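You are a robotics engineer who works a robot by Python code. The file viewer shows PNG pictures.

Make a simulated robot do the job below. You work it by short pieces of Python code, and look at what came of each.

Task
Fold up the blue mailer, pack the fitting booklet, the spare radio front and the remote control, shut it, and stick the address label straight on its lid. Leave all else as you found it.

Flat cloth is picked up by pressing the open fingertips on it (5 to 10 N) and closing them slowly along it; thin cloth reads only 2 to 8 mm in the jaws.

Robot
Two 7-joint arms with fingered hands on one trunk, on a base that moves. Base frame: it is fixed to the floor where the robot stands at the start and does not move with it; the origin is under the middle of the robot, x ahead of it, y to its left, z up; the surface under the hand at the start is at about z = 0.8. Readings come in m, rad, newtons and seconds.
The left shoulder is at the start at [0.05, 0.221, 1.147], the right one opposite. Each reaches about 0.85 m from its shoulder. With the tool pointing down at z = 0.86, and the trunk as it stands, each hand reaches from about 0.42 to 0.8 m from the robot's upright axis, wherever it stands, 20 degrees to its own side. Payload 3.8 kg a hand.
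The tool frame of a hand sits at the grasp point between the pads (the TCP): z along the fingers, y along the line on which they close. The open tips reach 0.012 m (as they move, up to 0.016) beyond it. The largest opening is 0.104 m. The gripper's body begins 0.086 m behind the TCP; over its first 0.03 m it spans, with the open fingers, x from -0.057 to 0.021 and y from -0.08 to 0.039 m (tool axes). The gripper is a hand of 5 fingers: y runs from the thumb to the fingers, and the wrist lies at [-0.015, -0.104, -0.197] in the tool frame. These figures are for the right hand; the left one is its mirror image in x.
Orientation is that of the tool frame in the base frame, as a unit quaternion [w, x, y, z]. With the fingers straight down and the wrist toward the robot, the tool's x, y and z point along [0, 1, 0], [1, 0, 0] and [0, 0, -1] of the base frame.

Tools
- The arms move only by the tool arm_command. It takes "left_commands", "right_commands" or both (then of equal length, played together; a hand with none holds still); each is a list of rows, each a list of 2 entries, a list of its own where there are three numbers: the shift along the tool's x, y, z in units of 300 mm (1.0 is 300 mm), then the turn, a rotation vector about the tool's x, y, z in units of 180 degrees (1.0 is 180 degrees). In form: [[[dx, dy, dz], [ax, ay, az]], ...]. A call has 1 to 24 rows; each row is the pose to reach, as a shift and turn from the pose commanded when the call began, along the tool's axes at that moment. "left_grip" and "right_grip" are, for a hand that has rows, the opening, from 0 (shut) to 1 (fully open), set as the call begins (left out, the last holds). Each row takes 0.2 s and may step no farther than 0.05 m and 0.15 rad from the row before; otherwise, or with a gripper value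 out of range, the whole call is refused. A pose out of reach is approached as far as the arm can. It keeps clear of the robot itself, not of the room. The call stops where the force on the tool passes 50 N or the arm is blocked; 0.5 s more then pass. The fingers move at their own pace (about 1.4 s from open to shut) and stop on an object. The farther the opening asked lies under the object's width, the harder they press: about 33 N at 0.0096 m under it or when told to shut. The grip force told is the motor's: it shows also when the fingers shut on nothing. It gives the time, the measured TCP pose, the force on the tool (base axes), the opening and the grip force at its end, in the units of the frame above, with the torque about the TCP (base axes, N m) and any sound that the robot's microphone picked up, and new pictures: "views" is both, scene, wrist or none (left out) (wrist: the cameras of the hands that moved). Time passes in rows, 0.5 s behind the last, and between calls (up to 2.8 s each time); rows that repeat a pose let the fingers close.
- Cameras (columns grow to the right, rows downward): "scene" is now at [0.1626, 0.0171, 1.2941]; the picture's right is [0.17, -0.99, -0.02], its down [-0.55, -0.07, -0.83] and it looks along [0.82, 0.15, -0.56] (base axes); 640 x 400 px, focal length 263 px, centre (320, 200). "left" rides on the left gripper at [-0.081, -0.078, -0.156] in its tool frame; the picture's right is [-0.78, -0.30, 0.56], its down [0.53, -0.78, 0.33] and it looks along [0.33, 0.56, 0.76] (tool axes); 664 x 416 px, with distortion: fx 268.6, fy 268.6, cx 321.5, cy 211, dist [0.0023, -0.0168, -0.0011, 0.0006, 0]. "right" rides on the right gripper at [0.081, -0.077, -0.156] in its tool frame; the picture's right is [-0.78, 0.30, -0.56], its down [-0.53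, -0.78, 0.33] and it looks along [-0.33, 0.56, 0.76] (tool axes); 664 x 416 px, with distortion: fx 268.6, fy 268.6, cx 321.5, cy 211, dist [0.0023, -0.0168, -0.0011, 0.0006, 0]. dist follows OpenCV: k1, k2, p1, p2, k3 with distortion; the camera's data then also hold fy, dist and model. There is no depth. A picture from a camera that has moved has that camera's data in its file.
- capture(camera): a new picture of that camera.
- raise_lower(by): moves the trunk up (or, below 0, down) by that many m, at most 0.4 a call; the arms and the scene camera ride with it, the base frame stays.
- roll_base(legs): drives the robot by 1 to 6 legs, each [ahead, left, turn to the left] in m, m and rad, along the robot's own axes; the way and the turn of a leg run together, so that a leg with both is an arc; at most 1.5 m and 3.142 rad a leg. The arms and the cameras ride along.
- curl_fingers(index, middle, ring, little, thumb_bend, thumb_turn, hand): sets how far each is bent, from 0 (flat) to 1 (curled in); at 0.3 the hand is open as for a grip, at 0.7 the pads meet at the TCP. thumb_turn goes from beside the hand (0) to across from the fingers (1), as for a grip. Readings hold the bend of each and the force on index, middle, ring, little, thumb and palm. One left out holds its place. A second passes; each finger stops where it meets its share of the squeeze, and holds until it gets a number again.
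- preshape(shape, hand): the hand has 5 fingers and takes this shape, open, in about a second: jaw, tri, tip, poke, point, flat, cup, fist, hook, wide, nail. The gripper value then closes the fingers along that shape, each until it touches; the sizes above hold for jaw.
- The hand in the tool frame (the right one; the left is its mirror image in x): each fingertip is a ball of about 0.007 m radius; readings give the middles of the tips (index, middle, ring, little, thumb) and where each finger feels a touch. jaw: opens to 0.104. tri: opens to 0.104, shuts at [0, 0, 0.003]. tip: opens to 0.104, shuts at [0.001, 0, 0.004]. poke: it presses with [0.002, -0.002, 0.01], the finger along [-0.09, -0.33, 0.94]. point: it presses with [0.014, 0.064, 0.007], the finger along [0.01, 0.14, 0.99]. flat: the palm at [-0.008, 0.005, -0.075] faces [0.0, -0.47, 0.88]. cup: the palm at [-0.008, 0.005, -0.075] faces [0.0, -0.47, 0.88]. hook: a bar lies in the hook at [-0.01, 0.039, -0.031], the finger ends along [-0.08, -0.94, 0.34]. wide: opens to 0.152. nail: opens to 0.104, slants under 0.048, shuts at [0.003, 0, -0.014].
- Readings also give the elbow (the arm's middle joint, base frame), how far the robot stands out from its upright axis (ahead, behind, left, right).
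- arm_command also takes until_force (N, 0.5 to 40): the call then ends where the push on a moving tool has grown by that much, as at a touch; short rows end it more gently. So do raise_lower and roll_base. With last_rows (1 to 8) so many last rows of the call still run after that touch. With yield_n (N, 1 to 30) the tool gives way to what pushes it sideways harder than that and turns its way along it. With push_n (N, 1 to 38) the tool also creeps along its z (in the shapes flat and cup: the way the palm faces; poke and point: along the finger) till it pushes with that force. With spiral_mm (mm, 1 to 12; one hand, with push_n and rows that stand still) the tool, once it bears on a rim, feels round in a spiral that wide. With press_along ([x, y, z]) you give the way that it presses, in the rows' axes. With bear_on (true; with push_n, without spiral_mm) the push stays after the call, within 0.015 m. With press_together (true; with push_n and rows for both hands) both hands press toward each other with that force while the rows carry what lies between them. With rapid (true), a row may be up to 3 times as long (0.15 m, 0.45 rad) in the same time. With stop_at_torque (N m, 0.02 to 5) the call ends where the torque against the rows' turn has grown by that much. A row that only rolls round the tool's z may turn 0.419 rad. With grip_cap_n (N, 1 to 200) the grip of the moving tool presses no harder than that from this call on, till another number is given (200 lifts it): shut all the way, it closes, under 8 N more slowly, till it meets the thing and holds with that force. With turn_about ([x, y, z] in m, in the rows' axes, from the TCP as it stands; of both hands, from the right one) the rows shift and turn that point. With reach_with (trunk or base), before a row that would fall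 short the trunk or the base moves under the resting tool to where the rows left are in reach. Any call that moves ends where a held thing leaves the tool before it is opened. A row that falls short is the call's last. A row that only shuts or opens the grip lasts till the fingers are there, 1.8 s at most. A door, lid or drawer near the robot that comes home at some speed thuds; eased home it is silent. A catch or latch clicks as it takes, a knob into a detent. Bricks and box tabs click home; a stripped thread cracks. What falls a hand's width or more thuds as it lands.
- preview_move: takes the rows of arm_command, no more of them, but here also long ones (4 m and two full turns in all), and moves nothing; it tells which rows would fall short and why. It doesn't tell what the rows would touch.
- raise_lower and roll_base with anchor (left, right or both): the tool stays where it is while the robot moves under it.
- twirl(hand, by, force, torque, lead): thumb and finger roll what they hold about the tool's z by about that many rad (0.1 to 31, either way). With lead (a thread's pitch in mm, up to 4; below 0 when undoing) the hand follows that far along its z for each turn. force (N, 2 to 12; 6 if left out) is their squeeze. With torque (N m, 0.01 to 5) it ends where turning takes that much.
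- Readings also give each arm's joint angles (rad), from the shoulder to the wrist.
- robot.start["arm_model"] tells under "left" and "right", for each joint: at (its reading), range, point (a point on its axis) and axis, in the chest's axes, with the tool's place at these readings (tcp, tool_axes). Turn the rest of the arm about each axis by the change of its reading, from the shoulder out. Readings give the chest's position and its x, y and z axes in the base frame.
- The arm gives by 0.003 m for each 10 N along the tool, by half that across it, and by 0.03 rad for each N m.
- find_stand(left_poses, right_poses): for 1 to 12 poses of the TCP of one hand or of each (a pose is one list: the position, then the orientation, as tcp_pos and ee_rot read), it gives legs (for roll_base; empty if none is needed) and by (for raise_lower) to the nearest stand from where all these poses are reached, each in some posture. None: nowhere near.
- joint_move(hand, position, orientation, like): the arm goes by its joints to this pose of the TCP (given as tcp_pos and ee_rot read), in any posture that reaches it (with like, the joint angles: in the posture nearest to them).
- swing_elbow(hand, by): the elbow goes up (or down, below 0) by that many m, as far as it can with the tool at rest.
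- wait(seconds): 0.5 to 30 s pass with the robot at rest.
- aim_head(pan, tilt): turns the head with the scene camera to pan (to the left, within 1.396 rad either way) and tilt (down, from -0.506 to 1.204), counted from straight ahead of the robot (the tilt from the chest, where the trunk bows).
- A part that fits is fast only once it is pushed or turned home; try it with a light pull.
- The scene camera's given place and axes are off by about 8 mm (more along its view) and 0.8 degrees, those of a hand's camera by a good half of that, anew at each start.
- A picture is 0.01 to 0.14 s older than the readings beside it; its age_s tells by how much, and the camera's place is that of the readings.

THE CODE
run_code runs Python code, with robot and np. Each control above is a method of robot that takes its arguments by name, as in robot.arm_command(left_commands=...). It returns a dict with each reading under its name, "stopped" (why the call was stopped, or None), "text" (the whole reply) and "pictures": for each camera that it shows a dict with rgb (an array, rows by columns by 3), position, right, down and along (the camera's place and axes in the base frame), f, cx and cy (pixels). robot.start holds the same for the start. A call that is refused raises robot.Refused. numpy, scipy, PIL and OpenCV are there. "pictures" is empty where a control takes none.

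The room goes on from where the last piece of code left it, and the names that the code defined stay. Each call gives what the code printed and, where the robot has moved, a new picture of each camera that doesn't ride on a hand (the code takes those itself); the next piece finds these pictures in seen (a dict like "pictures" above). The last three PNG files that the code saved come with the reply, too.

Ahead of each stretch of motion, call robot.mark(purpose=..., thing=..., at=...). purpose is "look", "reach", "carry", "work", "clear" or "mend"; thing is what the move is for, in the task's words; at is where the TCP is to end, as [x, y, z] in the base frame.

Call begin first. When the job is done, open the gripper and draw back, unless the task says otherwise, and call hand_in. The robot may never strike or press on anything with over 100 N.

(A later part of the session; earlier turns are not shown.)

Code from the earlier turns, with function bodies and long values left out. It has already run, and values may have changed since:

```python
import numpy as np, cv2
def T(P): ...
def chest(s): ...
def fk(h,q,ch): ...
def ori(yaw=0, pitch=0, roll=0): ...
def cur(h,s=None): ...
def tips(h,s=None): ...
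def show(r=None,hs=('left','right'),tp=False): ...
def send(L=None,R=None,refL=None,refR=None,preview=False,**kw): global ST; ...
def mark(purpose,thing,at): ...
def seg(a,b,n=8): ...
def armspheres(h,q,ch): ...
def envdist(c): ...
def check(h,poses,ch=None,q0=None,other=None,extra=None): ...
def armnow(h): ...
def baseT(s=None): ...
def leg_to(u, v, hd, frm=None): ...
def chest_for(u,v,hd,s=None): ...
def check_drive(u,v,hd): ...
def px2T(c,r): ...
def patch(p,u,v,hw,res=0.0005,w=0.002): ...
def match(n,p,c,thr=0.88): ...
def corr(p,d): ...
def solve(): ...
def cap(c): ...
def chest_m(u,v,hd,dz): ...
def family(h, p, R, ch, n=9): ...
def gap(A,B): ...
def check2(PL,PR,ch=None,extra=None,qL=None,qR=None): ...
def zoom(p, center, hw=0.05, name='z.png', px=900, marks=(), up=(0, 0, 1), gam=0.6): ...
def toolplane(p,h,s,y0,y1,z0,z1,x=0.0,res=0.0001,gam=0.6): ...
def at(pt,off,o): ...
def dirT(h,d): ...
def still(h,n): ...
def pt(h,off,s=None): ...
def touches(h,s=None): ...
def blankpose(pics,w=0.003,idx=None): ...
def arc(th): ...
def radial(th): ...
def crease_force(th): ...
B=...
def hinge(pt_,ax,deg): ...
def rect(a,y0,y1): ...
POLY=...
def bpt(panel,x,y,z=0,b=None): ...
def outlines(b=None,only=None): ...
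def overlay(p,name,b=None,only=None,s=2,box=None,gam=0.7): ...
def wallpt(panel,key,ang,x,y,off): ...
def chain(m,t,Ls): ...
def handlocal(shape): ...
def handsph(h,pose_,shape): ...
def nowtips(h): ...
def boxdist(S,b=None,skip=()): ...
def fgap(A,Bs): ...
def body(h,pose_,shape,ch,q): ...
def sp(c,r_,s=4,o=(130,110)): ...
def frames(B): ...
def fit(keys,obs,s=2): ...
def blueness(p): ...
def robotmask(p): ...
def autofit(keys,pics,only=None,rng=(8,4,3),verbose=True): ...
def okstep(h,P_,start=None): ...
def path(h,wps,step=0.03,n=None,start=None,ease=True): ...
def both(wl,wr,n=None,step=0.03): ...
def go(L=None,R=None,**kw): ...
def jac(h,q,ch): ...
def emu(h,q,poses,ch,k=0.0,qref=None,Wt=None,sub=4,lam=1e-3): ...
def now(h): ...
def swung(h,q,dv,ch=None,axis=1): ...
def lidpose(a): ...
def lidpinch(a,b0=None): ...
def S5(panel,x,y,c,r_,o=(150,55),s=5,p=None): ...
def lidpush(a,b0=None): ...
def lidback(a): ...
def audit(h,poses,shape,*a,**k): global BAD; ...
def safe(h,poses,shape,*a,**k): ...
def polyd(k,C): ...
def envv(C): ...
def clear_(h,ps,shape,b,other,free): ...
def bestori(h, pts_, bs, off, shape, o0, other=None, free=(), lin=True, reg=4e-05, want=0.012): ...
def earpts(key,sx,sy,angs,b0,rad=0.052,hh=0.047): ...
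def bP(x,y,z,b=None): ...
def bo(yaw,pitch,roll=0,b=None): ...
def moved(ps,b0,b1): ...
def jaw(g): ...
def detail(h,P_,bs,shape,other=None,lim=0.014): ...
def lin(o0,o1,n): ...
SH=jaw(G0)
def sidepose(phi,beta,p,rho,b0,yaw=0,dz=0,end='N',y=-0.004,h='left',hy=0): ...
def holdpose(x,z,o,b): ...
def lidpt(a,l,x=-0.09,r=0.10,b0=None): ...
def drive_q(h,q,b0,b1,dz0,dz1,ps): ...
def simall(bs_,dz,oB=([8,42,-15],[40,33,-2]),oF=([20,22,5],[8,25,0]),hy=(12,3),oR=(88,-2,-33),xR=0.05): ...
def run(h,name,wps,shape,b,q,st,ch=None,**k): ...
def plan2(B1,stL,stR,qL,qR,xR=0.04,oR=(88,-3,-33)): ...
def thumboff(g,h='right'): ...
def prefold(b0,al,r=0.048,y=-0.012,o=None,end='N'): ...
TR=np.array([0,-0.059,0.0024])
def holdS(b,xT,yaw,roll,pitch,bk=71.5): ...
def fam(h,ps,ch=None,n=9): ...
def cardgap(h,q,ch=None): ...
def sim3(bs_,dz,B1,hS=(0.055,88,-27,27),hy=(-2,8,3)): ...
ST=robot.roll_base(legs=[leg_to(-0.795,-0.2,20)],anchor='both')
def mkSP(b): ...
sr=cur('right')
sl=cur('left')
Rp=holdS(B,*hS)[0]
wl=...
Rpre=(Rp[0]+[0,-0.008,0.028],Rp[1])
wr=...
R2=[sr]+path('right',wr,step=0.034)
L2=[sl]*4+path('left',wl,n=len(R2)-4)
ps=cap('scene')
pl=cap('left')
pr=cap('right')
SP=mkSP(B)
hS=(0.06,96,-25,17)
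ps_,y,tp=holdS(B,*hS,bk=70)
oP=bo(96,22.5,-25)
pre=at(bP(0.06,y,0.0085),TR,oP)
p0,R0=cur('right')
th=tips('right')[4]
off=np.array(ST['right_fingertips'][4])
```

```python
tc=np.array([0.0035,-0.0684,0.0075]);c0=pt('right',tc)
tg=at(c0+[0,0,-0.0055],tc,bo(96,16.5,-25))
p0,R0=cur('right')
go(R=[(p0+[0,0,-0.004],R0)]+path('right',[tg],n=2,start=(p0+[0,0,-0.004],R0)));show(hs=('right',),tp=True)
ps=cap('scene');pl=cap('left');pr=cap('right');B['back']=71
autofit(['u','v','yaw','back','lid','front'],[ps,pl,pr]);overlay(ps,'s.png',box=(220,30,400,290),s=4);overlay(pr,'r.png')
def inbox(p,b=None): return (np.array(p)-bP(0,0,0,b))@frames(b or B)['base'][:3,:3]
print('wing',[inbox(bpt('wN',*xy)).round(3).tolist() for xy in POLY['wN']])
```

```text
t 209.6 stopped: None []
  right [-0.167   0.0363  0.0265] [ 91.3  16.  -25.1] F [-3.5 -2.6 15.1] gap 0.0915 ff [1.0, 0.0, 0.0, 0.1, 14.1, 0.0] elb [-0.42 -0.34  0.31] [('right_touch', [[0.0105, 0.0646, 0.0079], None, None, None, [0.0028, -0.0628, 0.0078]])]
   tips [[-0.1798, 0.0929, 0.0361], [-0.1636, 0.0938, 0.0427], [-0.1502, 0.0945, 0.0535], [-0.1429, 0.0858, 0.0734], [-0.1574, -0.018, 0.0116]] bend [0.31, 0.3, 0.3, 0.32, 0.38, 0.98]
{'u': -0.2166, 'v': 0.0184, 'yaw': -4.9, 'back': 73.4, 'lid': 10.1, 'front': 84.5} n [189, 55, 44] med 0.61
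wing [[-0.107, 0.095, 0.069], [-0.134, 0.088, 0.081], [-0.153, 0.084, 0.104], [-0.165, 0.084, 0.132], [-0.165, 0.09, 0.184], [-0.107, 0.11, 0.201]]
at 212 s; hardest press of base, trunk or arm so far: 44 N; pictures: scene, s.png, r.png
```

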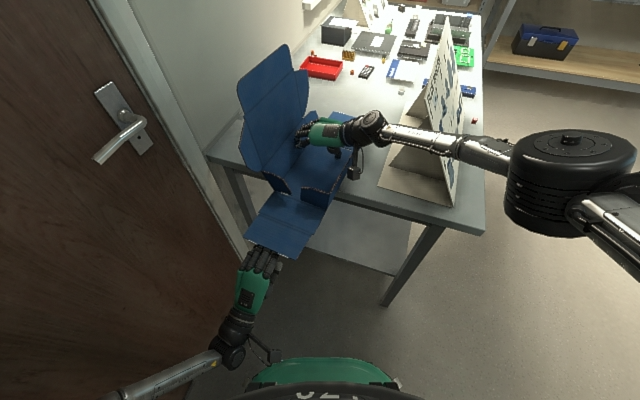

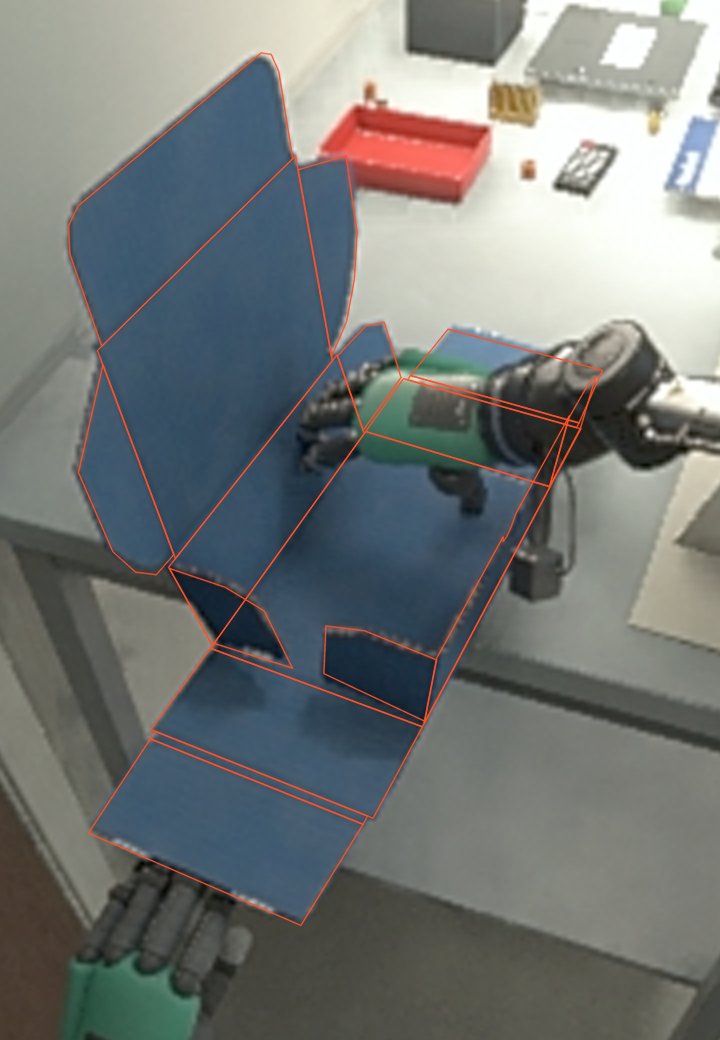

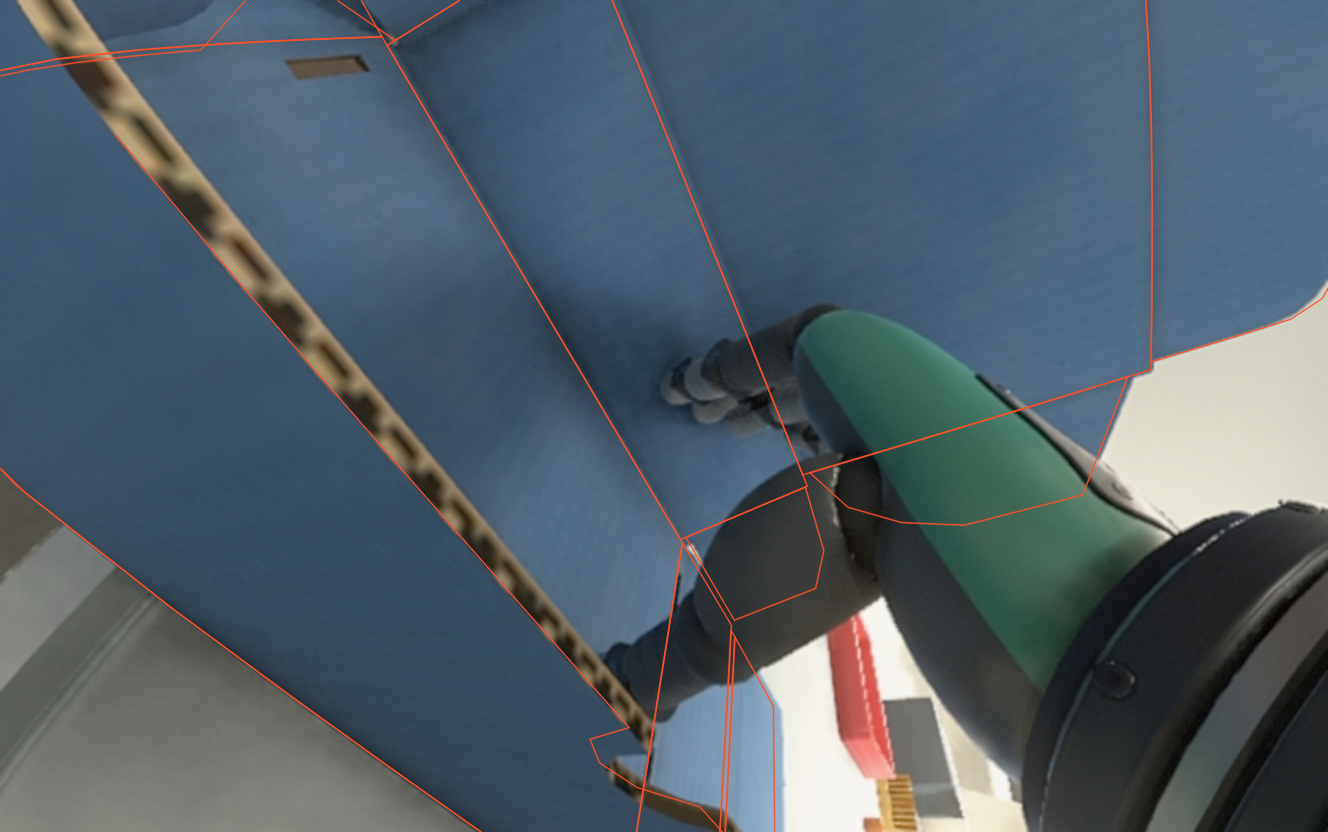

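```python
SP=mkSP(B);oth=now('right')
P1=path('left',[s[0] for s in SP[1:6]],n=11)
safe('left',P1,SH,other=oth,skip=('sN','s1N','s2N'))
mark('work','blue mailer side wall',P1[-1][0]);go(L=P1);show(tp=False)
ps=cap('scene');pl=cap('left');pr=cap('right');B.update(sN=82,s1N=8,s2N=8,eFN=92,eBN=88)
autofit(['u','v','yaw','sN','s1N','back','lid','front'],[ps,pl,pr],rng=(10,6,3));overlay(ps,'s.png',box=(200,30,400,290),s=4);overlay(pl,'l.png');overlay(pr,'r.png')
```

```text
left err 0.000 {} min|j6| 0.68 limit j7 0.22 q [ 0.09  0.58 -0.82  1.84 -1.76 -0.68  2.14]
t 216.7 stopped: None []
  left [-0.3574  0.0222  0.0917] [ 4.1 66.   0. ] F [-1.4 -0.   0.2] gap 0.0505 ff [0.9, 0.0, 0.0, 0.1, 0.1, 0.1] elb [-0.86  0.17  0.15] [('left_touch', [[-0.0102, 0.0359, 0.0121], None, None, None, None])]
  right [-0.167   0.0368  0.0263] [ 91.2  15.9 -25.1] F [-3.1 -1.3 14.3] gap 0.093 ff [0.0, 0.0, 0.0, 0.1, 14.1, 0.1] elb [-0.42 -0.34  0.32] [('right_touch', [None, None, None, None, [0.0021, -0.0641, 0.0081]])]
{'u': -0.2124, 'v': 0.0182, 'yaw': -5.0, 'sN': 76.8, 's1N': 85.2, 'back': 69.1, 'lid': 14.8, 'front': 84.5} n [159, 135, 50] med 0.49
at 219 s; hardest press of base, trunk or arm so far: 44 N; pictures: scene, s.png, l.png, r.png
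```

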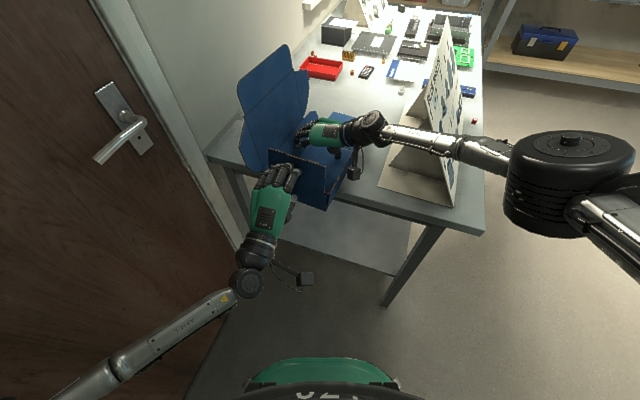

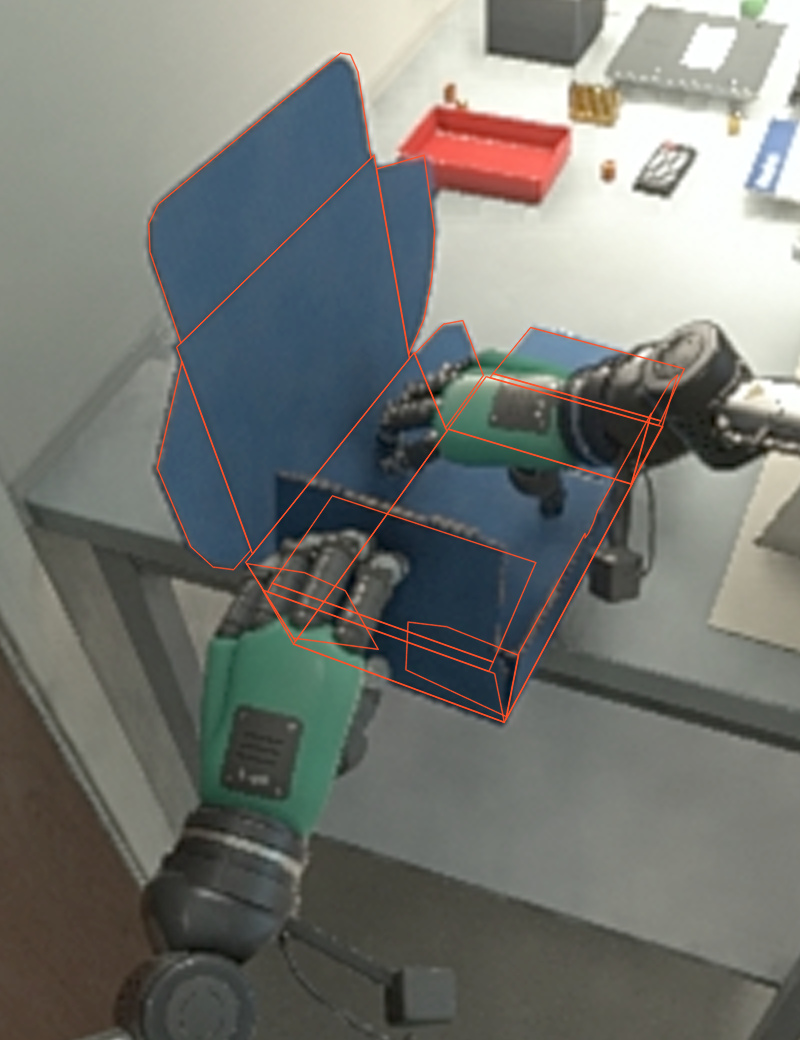

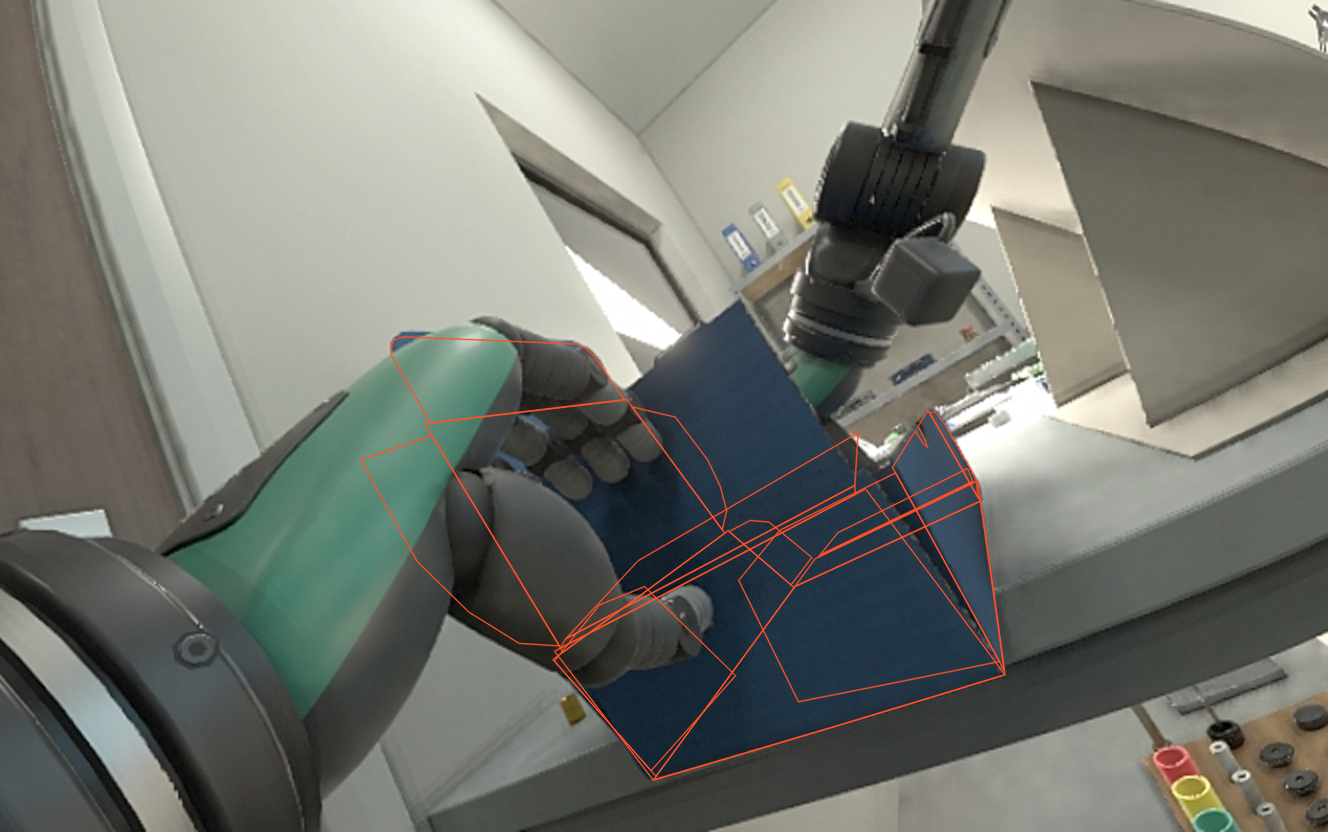

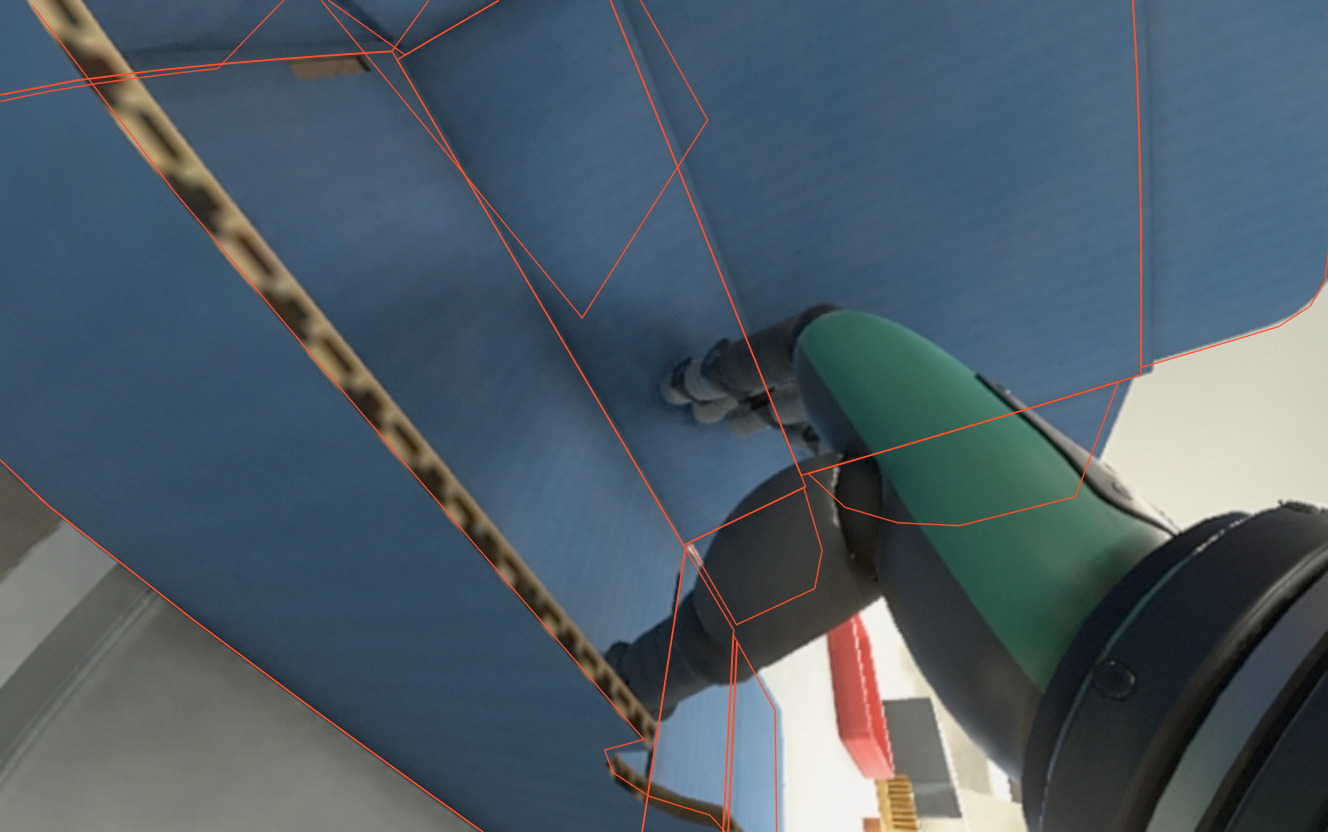

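```python
B.update(sN=85,s1N=5,s2N=5)
tc=np.array([0.0021,-0.0641,0.0081]);c0=pt('right',tc)
tg=at(c0,tc,bo(96,25,-25))
mark('work','blue mailer base (hold)',tg[0]);go(R=path('right',[tg],n=3));show(tp=False)
ps=cap('scene');pl=cap('left');pr=cap('right')
fit(['sN','s1N'],[(pl,'s2N',-0.264,-0.068,742,298),(pl,'sN',-0.188,-0.075,880,475)])
autofit(['u','v','yaw','back','lid','front'],[ps,pl,pr],rng=(6,3));overlay(ps,'s.png',box=(200,30,400,290),s=4);overlay(pl,'l.png');overlay(pr,'r.png')
```

```text
t 221.5 stopped: None []
  left [-0.357   0.0223  0.0917] [ 4.1 66.   0. ] F [-0.3 -0.5  0.1] gap 0.05 ff [0.5, 0.1, 0.0, 0.0, 0.1, 0.0] elb [-0.86  0.17  0.15] [('left_touch', [[-0.0097, 0.034, 0.013], None, None, None, None])]
  right [-0.1718  0.0304  0.0337] [ 90.8  24.8 -24.9] F [-1.6 -2.6 12.2] gap 0.093 ff [0.1, 0.0, 0.0, 0.0, 11.8, 0.0] elb [-0.43 -0.36  0.29] [('right_touch', [None, None, None, None, [0.0018, -0.0632, 0.0082]])]
{'sN': 99.8509, 's1N': -15.3337} [-0.8  4.  -2.3 -2.9]
{'u': -0.2132, 'v': 0.0175, 'yaw': -4.9, 'back': 70.1, 'lid': 13.3, 'front': 85.2} n [185, 130, 113] med 0.65
at 224 s; hardest press of base, trunk or arm so far: 44 N; pictures: scene, s.png, l.png, r.png
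```

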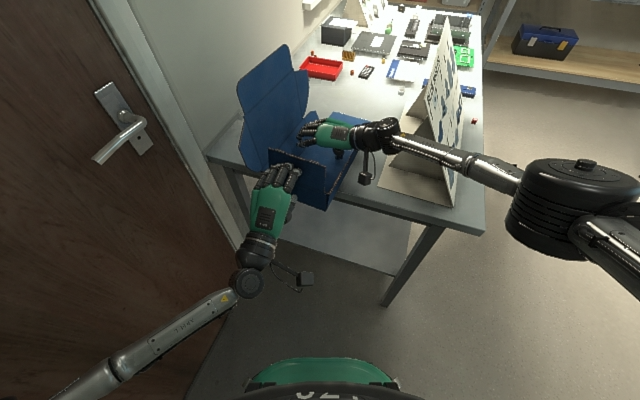

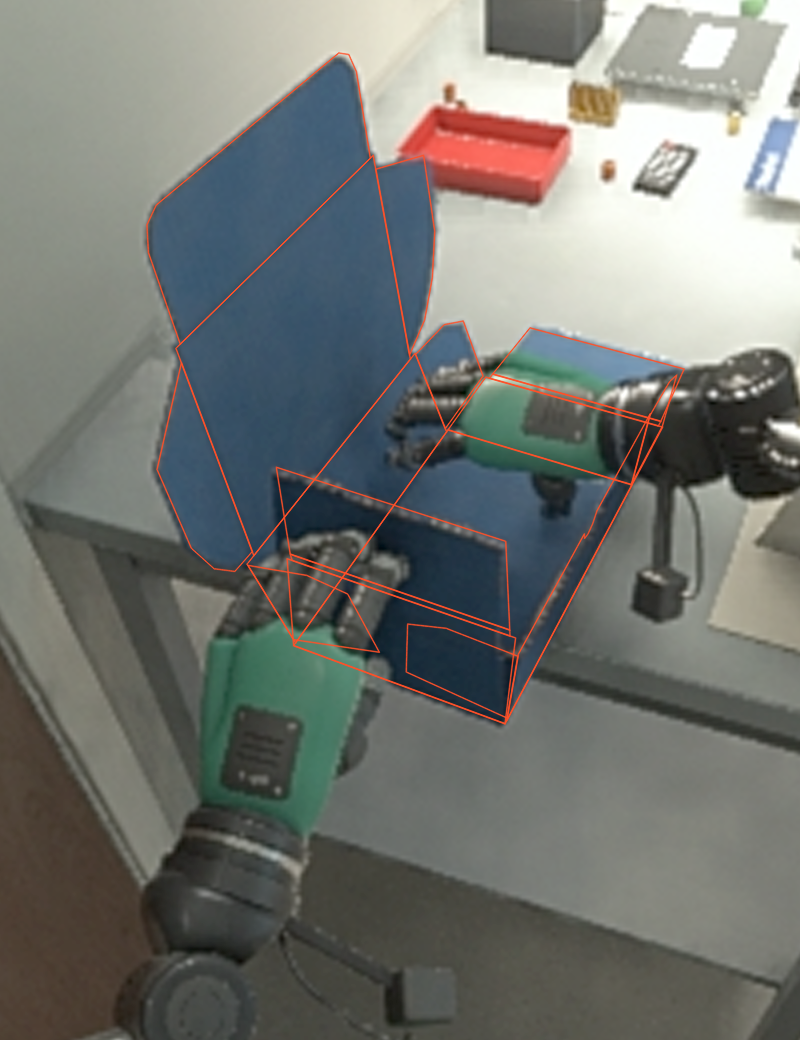

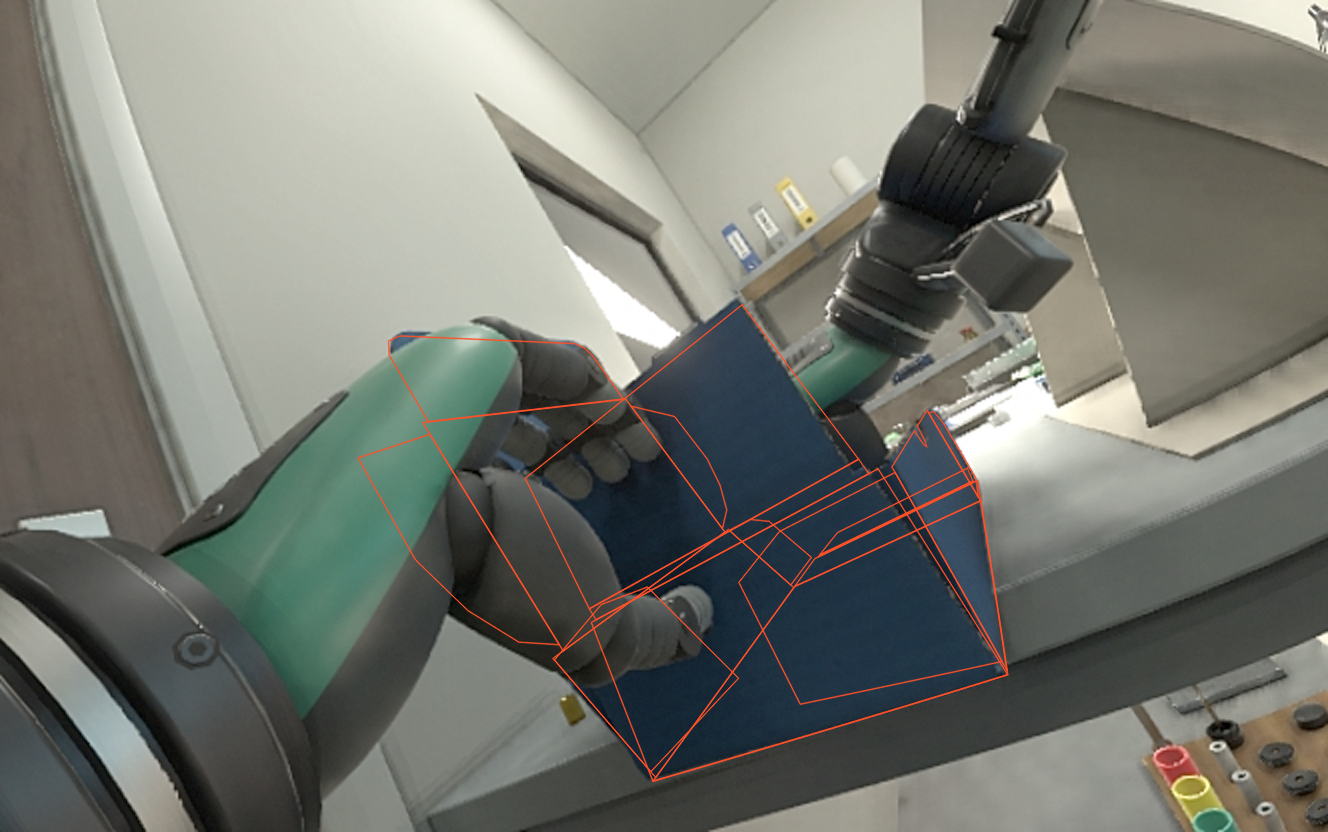

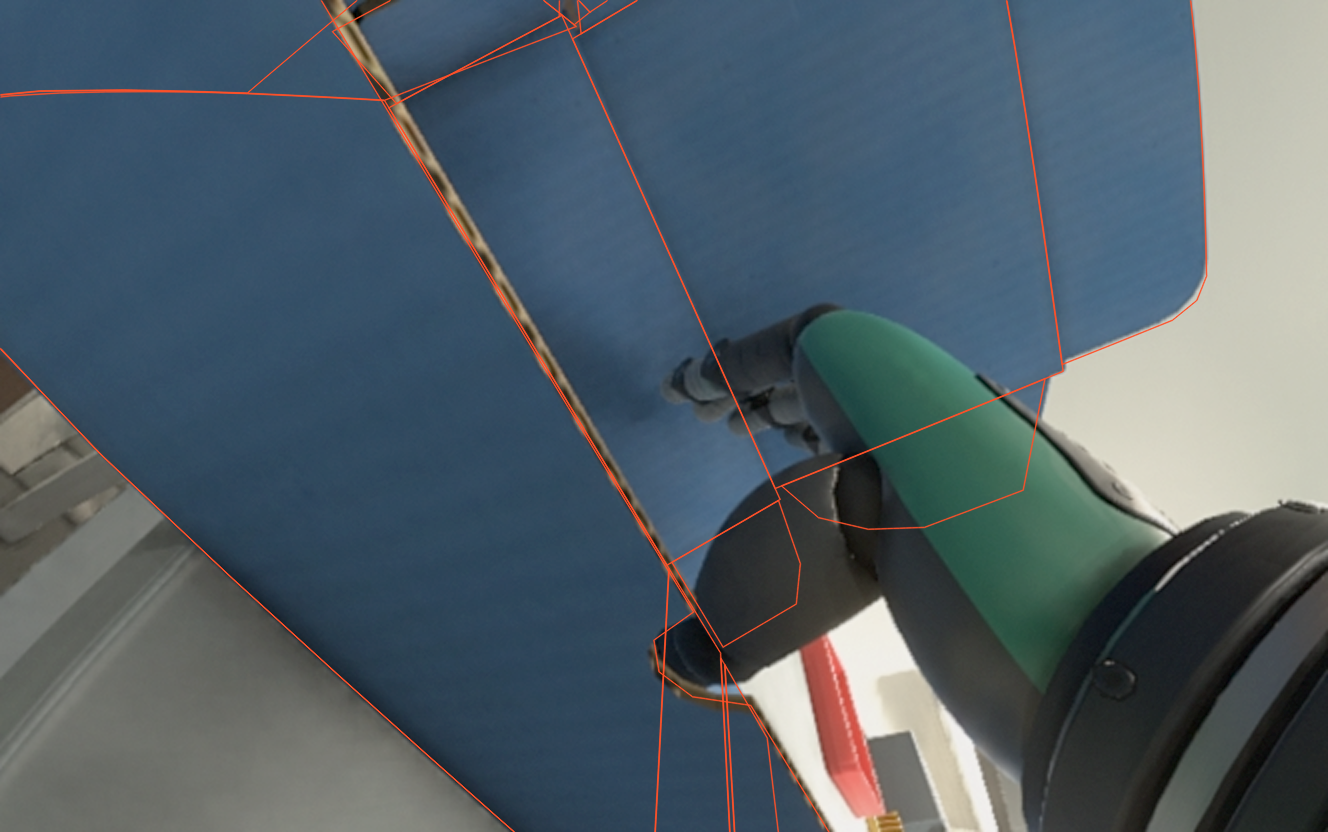

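```python
B.update(sN=88,s1N=2,s2N=2)
IO=np.array([-0.006,SH[0,1],0.0035])
def wallpush(a,x=-0.082,z=0.052,o=(-22,62,-8),dy=0):
    b=dict(B,back=a,lid=min(B['lid'],91-a));return at(bpt('back',x,0.075+z,-0.0085,b)+[0,dy,0],IO,bo(*o)),b
o1=(-18,62,0)
WP=[wallpush(a,o=o1) for a in (70,80,91.5)]
detail('left',[w[0] for w in WP],[w[1] for w in WP],SH,lim=0.012)
p0,R0=cur('left');pre=wallpush(70,o=o1,dy=0.008)[0]
wl=[(p0+[-0.025,0.02,-0.025],bo(3,65,0)),at(bP(-0.16,0.075,0.055),IO,bo(-8,63,0)),at(bP(-0.135,0.108,0.05),IO,bo(*o1)),pre]
L1=path('left',wl,n=8)
S,q=audit('left',L1,SH,bs=dict(B,sN=80));print([round(float(T(fk('left',q_,chest(ST))[2][3])[1]),2) for q_ in emu('left',ST['left_joint angles'],L1,chest(ST))],q.round(2))
gH=0.62;tcH=jaw(gH)[4]+np.array([0.002,-0.008,0.007]);c0=pt('right',np.array([0.0018,-0.0632,0.0082]))
RH=at(c0,tcH,bo(96,17,-25));So=handsph('right',RH,jaw(gH));print({k:v for k,v in boxdist(So,dict(B,back=91,lid=0)).items() if v[0]<0.02})
SP=mkSP(B);print('L',min(fgap(handsph('left',p,SH),So) for p,b in SP),'inner',min(boxdist(So,b).get('s2N',(1,)) for p,b in SP));audit('right',path('right',[RH]),jaw(gH),skip=tuple(POLY));
```

```text
0 {'back': (-0.006, 'f0'), 'lid': (-0.006, 'f0'), 'eBN': (0.009, 'f0'), 'wN': (-0.004, 'f0')}
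1 {'back': (-0.002, 'f0'), 'lid': (-0.002, 'f0'), 'eBN': (0.01, 'f0'), 'wN': (0.001, 'f0')}
2 {'back': (-0.0, 'f0tip'), 'lid': (0.001, 'f0'), 's1N': (0.011, 'f0'), 's2N': (0.009, 'f0'), 'wN': (0.005, 'f0')}
left err 0.013 {'back': (0.002, 'f0', 7), 'lid': (0.002, 'f0', 7), 'eBN': (0.004, 'f0', 6), 's2N': (0.001, 'f0tip', 0), 'wN': (0.004, 'f0', 7), 'wall': (0.031, 'elbow', 5)} min|j6| 0.70 limit j7 0.00 q [ 1.1   0.7  -2.    1.06 -1.92 -1.06  3.  ]
[0.18, 0.21, 0.23, 0.24, 0.26, 0.27, 0.25, 0.24] [ 1.1   0.7  -2.    1.06 -1.92 -1.06  3.  ]
{'base': (-0.0, 'thumbtip'), 'front': (-0.002, 'thenar'), 'back': (0.015, 'f2'), 'lid': (0.016, 'f2')}
L (0.03, 'f1', 'mcp') inner (0.032, 'mcp')
right err 0.000 {'card': (0.029, 'fore', 0), 'table': (0.003, 'thumbtip', 1)} min|j6| 0.35 limit j2 0.69 q [ 1.31  0.29 -1.76  0.82 -0.53  0.35  1.35]
at 224 s; hardest press of base, trunk or arm so far: 44 N; pictures: none, as the robot has not moved
```

```python
TO=SH[4].copy()
def wallpush(a,off,o,x=-0.085,z=0.053,dy=0):
    b=dict(B,back=a,lid=min(B['lid'],91-a),sN=84);return at(bpt('back',x,0.075+z,-0.009,b)+[0,dy,0],off,bo(*o)),b
for nm,off,o1 in (('I',IO,(0,50,-22)),('I',IO,(8,55,-30)),('I',IO,(5,65,-25)),('T',TO,(0,55,-25)),('T',TO,(-5,62,-20)),('T',TO,(8,50,-30))):
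    WP=[wallpush(a,off,o1) for a in (70,91.5)];print(nm,o1);detail('left',[w[0] for w in WP],[w[1] for w in WP],SH,lim=0.01)
    pre=wallpush(70,off,o1,dy=0.008)[0]
    L1=path('left',[(p0+[-0.05,0.03,-0.01],bo(5,62,-8)),(pre[0]+[-0.075,0.008,0],pre[1]),pre],n=8)
    S,q=audit('left',L1,SH,bs=dict(B,sN=80),lim=0.008);print('   ',[round(float(T(fk('left',q_,chest(ST))[2][3])[1]),2) for q_ in emu('left',ST['left_joint angles'],L1,chest(ST))])
```

```text
I (0, 50, -22)
0 {'base': (0.007, 'thumbtip'), 'back': (-0.0, 'f0'), 'lid': (-0.0, 'f0'), 'eBN': (0.009, 'thumbtip'), 'sN': (0.007, 'thumbtip'), 'wN': (0.002, 'f0')}
1 {'base': (0.002, 'thumbtip'), 'back': (0.0, 'f0tip'), 'lid': (0.005, 'f0tip'), 'eBN': (0.003, 'thumbtip'), 'sN': (0.0, 'thumbtip')}
left err 0.005 {'wall': (0.038, 'elbow', 5)} min|j6| 0.48 limit j7 0.00 q [ 0.59  0.85 -1.18  1.48 -1.76 -0.48  3.  ]
    [0.18, 0.2, 0.22, 0.24, 0.25, 0.26, 0.26, 0.25]
I (8, 55, -30)
0 {'base': (-0.006, 'thumbtip'), 'back': (-0.004, 'thumbtip'), 'lid': (0.001, 'f0'), 'eBN': (-0.002, 'thumbtip'), 'sN': (-0.006, 'thumbtip'), 'wN': (0.004, 'f0')}
1 {'base': (-0.005, 'thumbtip'), 'back': (0.0, 'f0tip'), 'lid': (0.006, 'f0tip'), 'eBN': (-0.005, 'thumbtip'), 'sN': (-0.007, 'thumbtip')}
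left err 0.001 {'base': (-0.001, 'thumbtip', 7), 'back': (0.0, 'thumbtip', 7), 'eBN': (0.001, 'thumbtip', 7), 'sN': (-0.001, 'thumbtip', 7)} min|j6| 0.52 limit j7 0.00 q [ 0.32  0.67 -0.86  1.48 -1.75 -0.52  3.  ]
    [0.18, 0.21, 0.21, 0.22, 0.22, 0.22, 0.21, 0.2]
I (5, 65, -25)
0 {'base': (0.0, 'thumbtip'), 'back': (-0.001, 'f0'), 'lid': (-0.001, 'f0'), 'eBN': (0.003, 'thumbtip'), 'sN': (0.002, 'thumbtip'), 'wN': (0.0, 'f0')}
1 {'base': (-0.007, 'thumbtip'), 'back': (0.0, 'f0tip'), 'lid': (0.005, 'f0'), 'eBN': (-0.004, 'thumbtip'), 'sN': (-0.004, 'thumbtip'), 's2N': (0.008, 'f0'), 'wN': (0.007, 'f0')}
left err 0.004 {'base': (0.006, 'thumbtip', 7), 'back': (0.006, 'thumbtip', 7), 'lid': (0.007, 'f0', 7), 'eBN': (0.007, 'thumbtip', 7), 'sN': (0.006, 'thumbtip', 7)} min|j6| 0.69 limit j7 0.00 q [ 0.46  0.65 -1.08  1.32 -1.84 -0.81  3.  ]
    [0.18, 0.2, 0.21, 0.22, 0.21, 0.22, 0.21, 0.21]
T (0, 55, -25)
0 {'back': (-0.003, 'thumb'), 'lid': (0.005, 'thumb'), 'eBN': (-0.002, 'thumb'), 'wN': (0.005, 'thenar')}
1 {'back': (-0.003, 'thumb'), 'lid': (0.005, 'thumb'), 'eBN': (-0.002, 'thumb'), 'sN': (-0.001, 'thumb'), 's1N': (0.005, 'thenar'), 's2N': (0.006, 'thenar'), 'wN': (0.008, 'thumb')}
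left err 0.006 {'back': (0.004, 'thumb', 7), 'eBN': (0.005, 'thumb', 7), 'wN': (-0.003, 'f0tip', 3), 'wall': (0.04, 'elbow', 5)} min|j6| 0.46 limit j7 0.00 q [ 0.67  0.81 -1.15  1.45 -1.72 -0.47  3.  ]
    [0.18, 0.21, 0.22, 0.24, 0.25, 0.26, 0.25, 0.25]
T (-5, 62, -20)
0 {'back': (-0.002, 'thumb'), 'lid': (0.001, 'f0tip'), 'eBN': (-0.0, 'thumb'), 'wN': (0.008, 'f0')}
1 {'back': (-0.002, 'thumb'), 'lid': (0.008, 'thumbtip'), 'eBN': (-0.001, 'thumb'), 'sN': (-0.001, 'thumb'), 's1N': (0.008, 'thenar')}
left err 0.010 {'back': (0.006, 'thumb', 7), 'eBN': (0.007, 'thumb', 7), 'wN': (-0.003, 'f0tip', 3), 'wall': (0.034, 'elbow', 5)} min|j6| 0.64 limit j7 0.00 q [ 0.84  0.82 -1.43  1.37 -1.78 -0.71  3.  ]
    [0.18, 0.2, 0.23, 0.24, 0.26, 0.27, 0.26, 0.26]
T (8, 50, -30)
0 {'back': (-0.006, 'thumb'), 'lid': (0.002, 'thumb'), 'eBN': (-0.005, 'thumb'), 'wN': (0.0, 'thenar')}
1 {'back': (-0.005, 'thumb'), 'lid': (0.002, 'thumb'), 'eBN': (-0.003, 'thumb'), 'sN': (-0.004, 'thumb'), 's1N': (0.002, 'thumb'), 's2N': (0.002, 'thenar'), 'wN': (0.005, 'thenar')}
left err 0.000 {'back': (0.001, 'thumb', 7), 'lid': (0.005, 'thumb', 7), 'eBN': (0.002, 'thumb', 7), 'wN': (0.001, 'f0tip', 3)} min|j6| 0.26 limit j7 0.18 q [ 0.41  0.68 -0.75  1.51 -1.47 -0.26  2.76]
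    [0.18, 0.21, 0.22, 0.23, 0.24, 0.23, 0.22, 0.21]
at 224 s; hardest press of base, trunk or arm so far: 44 N; pictures: none, as the robot has not moved
```

```python
I1=np.array([-0.006,0.059,0.003])
for nm,off,o1,x in (('I',I1,(10,45,-18),-0.095),('I',I1,(14,50,-22),-0.097),('I',I1,(12,56,-14),-0.1),('I',I1,(18,40,-25),-0.097),('I',I1,(20,32,-26),-0.095)):
    WP=[wallpush(a,off,o1,x=x,z=0.05) for a in (70,91.5)];print(nm,o1);detail('left',[w[0] for w in WP],[w[1] for w in WP],'jaw',lim=0.01)
    pre=wallpush(70,off,o1,x=x,z=0.05,dy=0.012)[0]
    L1=path('left',[at(bP(-0.165,0.04,0.085),I1,bo(10,(60+o1[1])/2,-8)),(pre[0]+[-0.06,0.004,0],pre[1]),pre],n=8)
    S,q=audit('left',L1,'jaw',bs=dict(B,sN=80),lim=0.008);print('   ',[round(float(T(fk('left',q_,chest(ST))[2][3])[1]),2) for q_ in emu('left',ST['left_joint angles'],L1,chest(ST))])
```

```text
I (10, 45, -18)
0 {'back': (-0.004, 'f0'), 'lid': (-0.004, 'f0'), 'eBN': (-0.003, 'f0'), 'wN': (-0.002, 'f0')}
1 {'back': (0.0, 'f0tip'), 'lid': (0.002, 'f0'), 'eBN': (0.003, 'f0'), 'sN': (0.002, 'f0'), 's1N': (0.003, 'f0'), 's2N': (0.002, 'f0'), 'wN': (0.003, 'f0')}
left err 0.000 {'back': (0.007, 'f0', 7), 'lid': (0.007, 'f0', 7), 'eBN': (0.007, 'f0', 7), 's2N': (-0.007, 'f1tip', 0)} min|j6| 0.34 limit j7 0.45 q [ 0.18  0.73 -0.72  1.64 -1.42 -0.34  2.44]
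    [0.17, 0.18, 0.19, 0.21, 0.22, 0.22, 0.21, 0.2]
I (14, 50, -22)
0 {'back': (-0.004, 'f0'), 'lid': (-0.002, 'f0'), 'eBN': (-0.003, 'f0'), 'wN': (-0.0, 'f0')}
1 {'back': (0.001, 'f0tip'), 'lid': (0.003, 'f0'), 'eBN': (0.002, 'f0'), 'sN': (-0.001, 'f0'), 's1N': (0.002, 'f0'), 's2N': (0.002, 'f0'), 'wN': (0.004, 'f0')}
left err 0.000 {'back': (0.007, 'f0', 7), 'eBN': (0.007, 'f0', 7), 's2N': (-0.008, 'f1tip', 0)} min|j6| 0.50 limit j7 0.36 q [ 0.18  0.66 -0.76  1.59 -1.55 -0.5   2.59]
    [0.17, 0.18, 0.19, 0.2, 0.21, 0.21, 0.2, 0.19]
I (12, 56, -14)
0 {'back': (-0.006, 'f0'), 'lid': (0.001, 'f0'), 'eBN': (-0.006, 'f0'), 'wN': (0.002, 'f0')}
1 {'back': (-0.001, 'f0'), 'lid': (0.003, 'f0'), 'eBN': (-0.001, 'f0'), 'sN': (-0.004, 'f0'), 's1N': (-0.001, 'f0'), 's2N': (0.002, 'f0'), 'wN': (0.005, 'f0')}
left err 0.000 {'back': (0.005, 'f0', 7), 'eBN': (0.005, 'f0', 7), 's2N': (-0.007, 'f1tip', 0)} min|j6| 0.62 limit j7 0.31 q [ 0.22  0.66 -0.83  1.5  -1.76 -0.62  2.68]
    [0.17, 0.18, 0.19, 0.2, 0.21, 0.2, 0.2, 0.19]
I (18, 40, -25)
0 {'back': (-0.004, 'f0'), 'lid': (-0.003, 'f0'), 'eBN': (-0.002, 'f0'), 'wN': (-0.001, 'f0')}
1 {'back': (0.001, 'f0tip'), 'lid': (0.003, 'f0'), 'eBN': (0.004, 'f0'), 'sN': (0.002, 'f0'), 's1N': (0.004, 'f0'), 's2N': (0.003, 'f0'), 'wN': (0.004, 'f0')}
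left err 0.000 {'s2N': (-0.008, 'f1tip', 0)} min|j6| 0.43 limit j4 0.53 q [ 0.16  0.71 -0.7   1.73 -0.99 -0.43  2.13]
    [0.17, 0.19, 0.2, 0.2, 0.21, 0.21, 0.2, 0.2]
I (20, 32, -26)
0 {'back': (-0.003, 'f0'), 'lid': (-0.003, 'f0'), 'eBN': (-0.0, 'f0'), 'wN': (-0.002, 'f0')}
1 {'back': (0.0, 'f0tip'), 'lid': (0.004, 'f0'), 'eBN': (0.007, 'f0'), 'sN': (0.007, 'f0'), 's1N': (0.007, 'f0'), 's2N': (0.006, 'f0'), 'wN': (0.005, 'f0')}
left err 0.000 {'s2N': (-0.008, 'f1tip', 0)} min|j6| 0.46 limit j4 0.47 q [ 0.25  0.8  -0.77  1.8  -0.55 -0.46  1.85]
    [0.17, 0.19, 0.2, 0.21, 0.22, 0.23, 0.23, 0.22]
at 224 s; hardest press of base, trunk or arm so far: 44 N; pictures: none, as the robot has not moved
```

```python
RH=at(c0+[0,0.002,-0.004],tcH,bo(96,15,-25))
mark('work','blue mailer base (hold)',RH[0]);p,R_=cur('right')
go(R=path('right',[RH],n=3),right_grip=gH);show(hs=('right',),tp=True)
o1=(16,44,-25);x1=-0.096;z1=0.048
pre=wallpush(70,I1,o1,x=x1,z=z1,dy=0.012)[0];p0,R0=cur('left')
L1=path('left',[(p0+[-0.04,0.012,-0.012],bo(10,62,-3)),at(bP(-0.185,0.075,0.075),I1,bo(13,52,-14)),(pre[0]+[-0.055,0.008,0],pre[1]),pre],n=9)
safe('left',L1,'jaw',bs=dict(B,sN=78),lim=0.012);print(ST['right_ft_force'])
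```

```text
t 226.3 stopped: None []
  right [-0.1656  0.0233  0.0221] [ 91.   15.  -25.3] F [-3.2 -4.6 15.4] gap 0.0607 ff [0.0, 0.1, 0.1, 0.2, 16.3, 0.0] elb [-0.42 -0.35  0.31] [('right_touch', [None, None, None, None, [-0.0038, -0.0415, 0.0108]])]
   tips [[-0.1752, 0.0591, 0.0245], [-0.1594, 0.0622, 0.0335], [-0.1461, 0.0617, 0.0422], [-0.1378, 0.0619, 0.0603], [-0.154, -0.0129, 0.0135]] bend [0.47, 0.46, 0.45, 0.45, 0.46, 1.0]
left err 0.000 {'back': (0.007, 'f0', 8), 'lid': (0.008, 'f0', 8), 'eBN': (0.007, 'f0', 8), 's2N': (-0.008, 'f2tip', 0), 'wN': (0.009, 'f0', 8)} min|j6| 0.42 limit j7 0.51 q [ 0.16  0.68 -0.72  1.66 -1.26 -0.42  2.36]
[-5.1, -2.3, 15.4]
at 227 s; hardest press of base, trunk or arm so far: 44 N; pictures: scene
```

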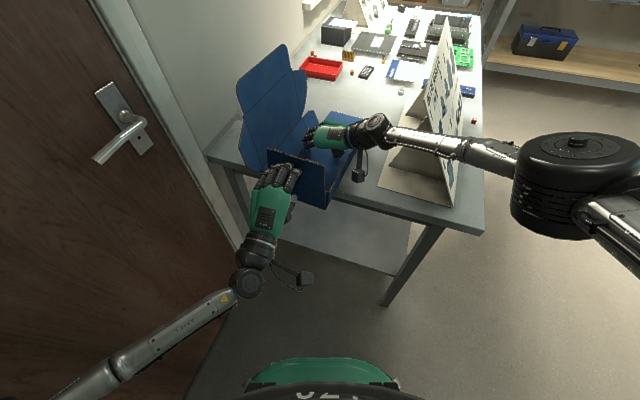

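```python
L1=path('left',[(p0+[-0.045,0.01,-0.012],bo(10,62,-3)),at(bP(-0.19,0.075,0.075),I1,bo(13,52,-14)),(pre[0]+[-0.055,0.008,0],pre[1]),pre],n=9,ease=False)
safe('left',L1,'jaw',bs=dict(B,sN=80),lim=0.012)
p,R_=cur('right');R1=[(p+[0,0,-0.0035],R_)]*len(L1)
mark('reach','blue mailer back wall',pre[0]);go(L=L1,R=R1,left_grip=1.0);show()
ps=cap('scene');pl=cap('left');pr=cap('right');B.update(sN=82,s1N=0,s2N=0)
autofit(['u','v','yaw','back','lid','sN','wN'],[ps,pl,pr],rng=(8,5,3));overlay(ps,'s.png',box=(200,30,400,290),s=4);overlay(pl,'l.png')
```

```text
left err 0.000 {'back': (0.007, 'f0', 8), 'lid': (0.008, 'f0', 8), 'eBN': (0.007, 'f0', 8), 's2N': (0.001, 'f0tip', 0), 'wN': (0.009, 'f0', 8)} min|j6| 0.42 limit j7 0.51 q [ 0.16  0.68 -0.72  1.66 -1.25 -0.42  2.36]
t 228.8 stopped: None []
  left [-0.34    0.1188  0.0048] [ 11.3  44.1 -25. ] F [-0.  -0.9 -0.4] gap 0.1035 ff [0.0, 0.0, 0.1, 0.1, 0.0, 0.1] elb [-0.86  0.19  0.17] []
  right [-0.1606  0.0257  0.0236] [ 91.5  15.1 -26. ] F [ 4.4  0.7 25.7] gap 0.064 ff [0.1, 0.1, 0.1, 0.0, 25.3, 0.1] elb [-0.42 -0.34  0.32] [('right_touch', [None, None, None, None, [0.0026, -0.0443, 0.0112]])]
{'u': -0.2125, 'v': 0.021, 'yaw': -4.2, 'back': 70.3, 'lid': 13.6, 'sN': 81.7, 'wN': 19.3} n [227, 50, 59] med 0.5
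at 229 s; hardest press of base, trunk or arm so far: 44 N; pictures: scene, s.png, l.png
```

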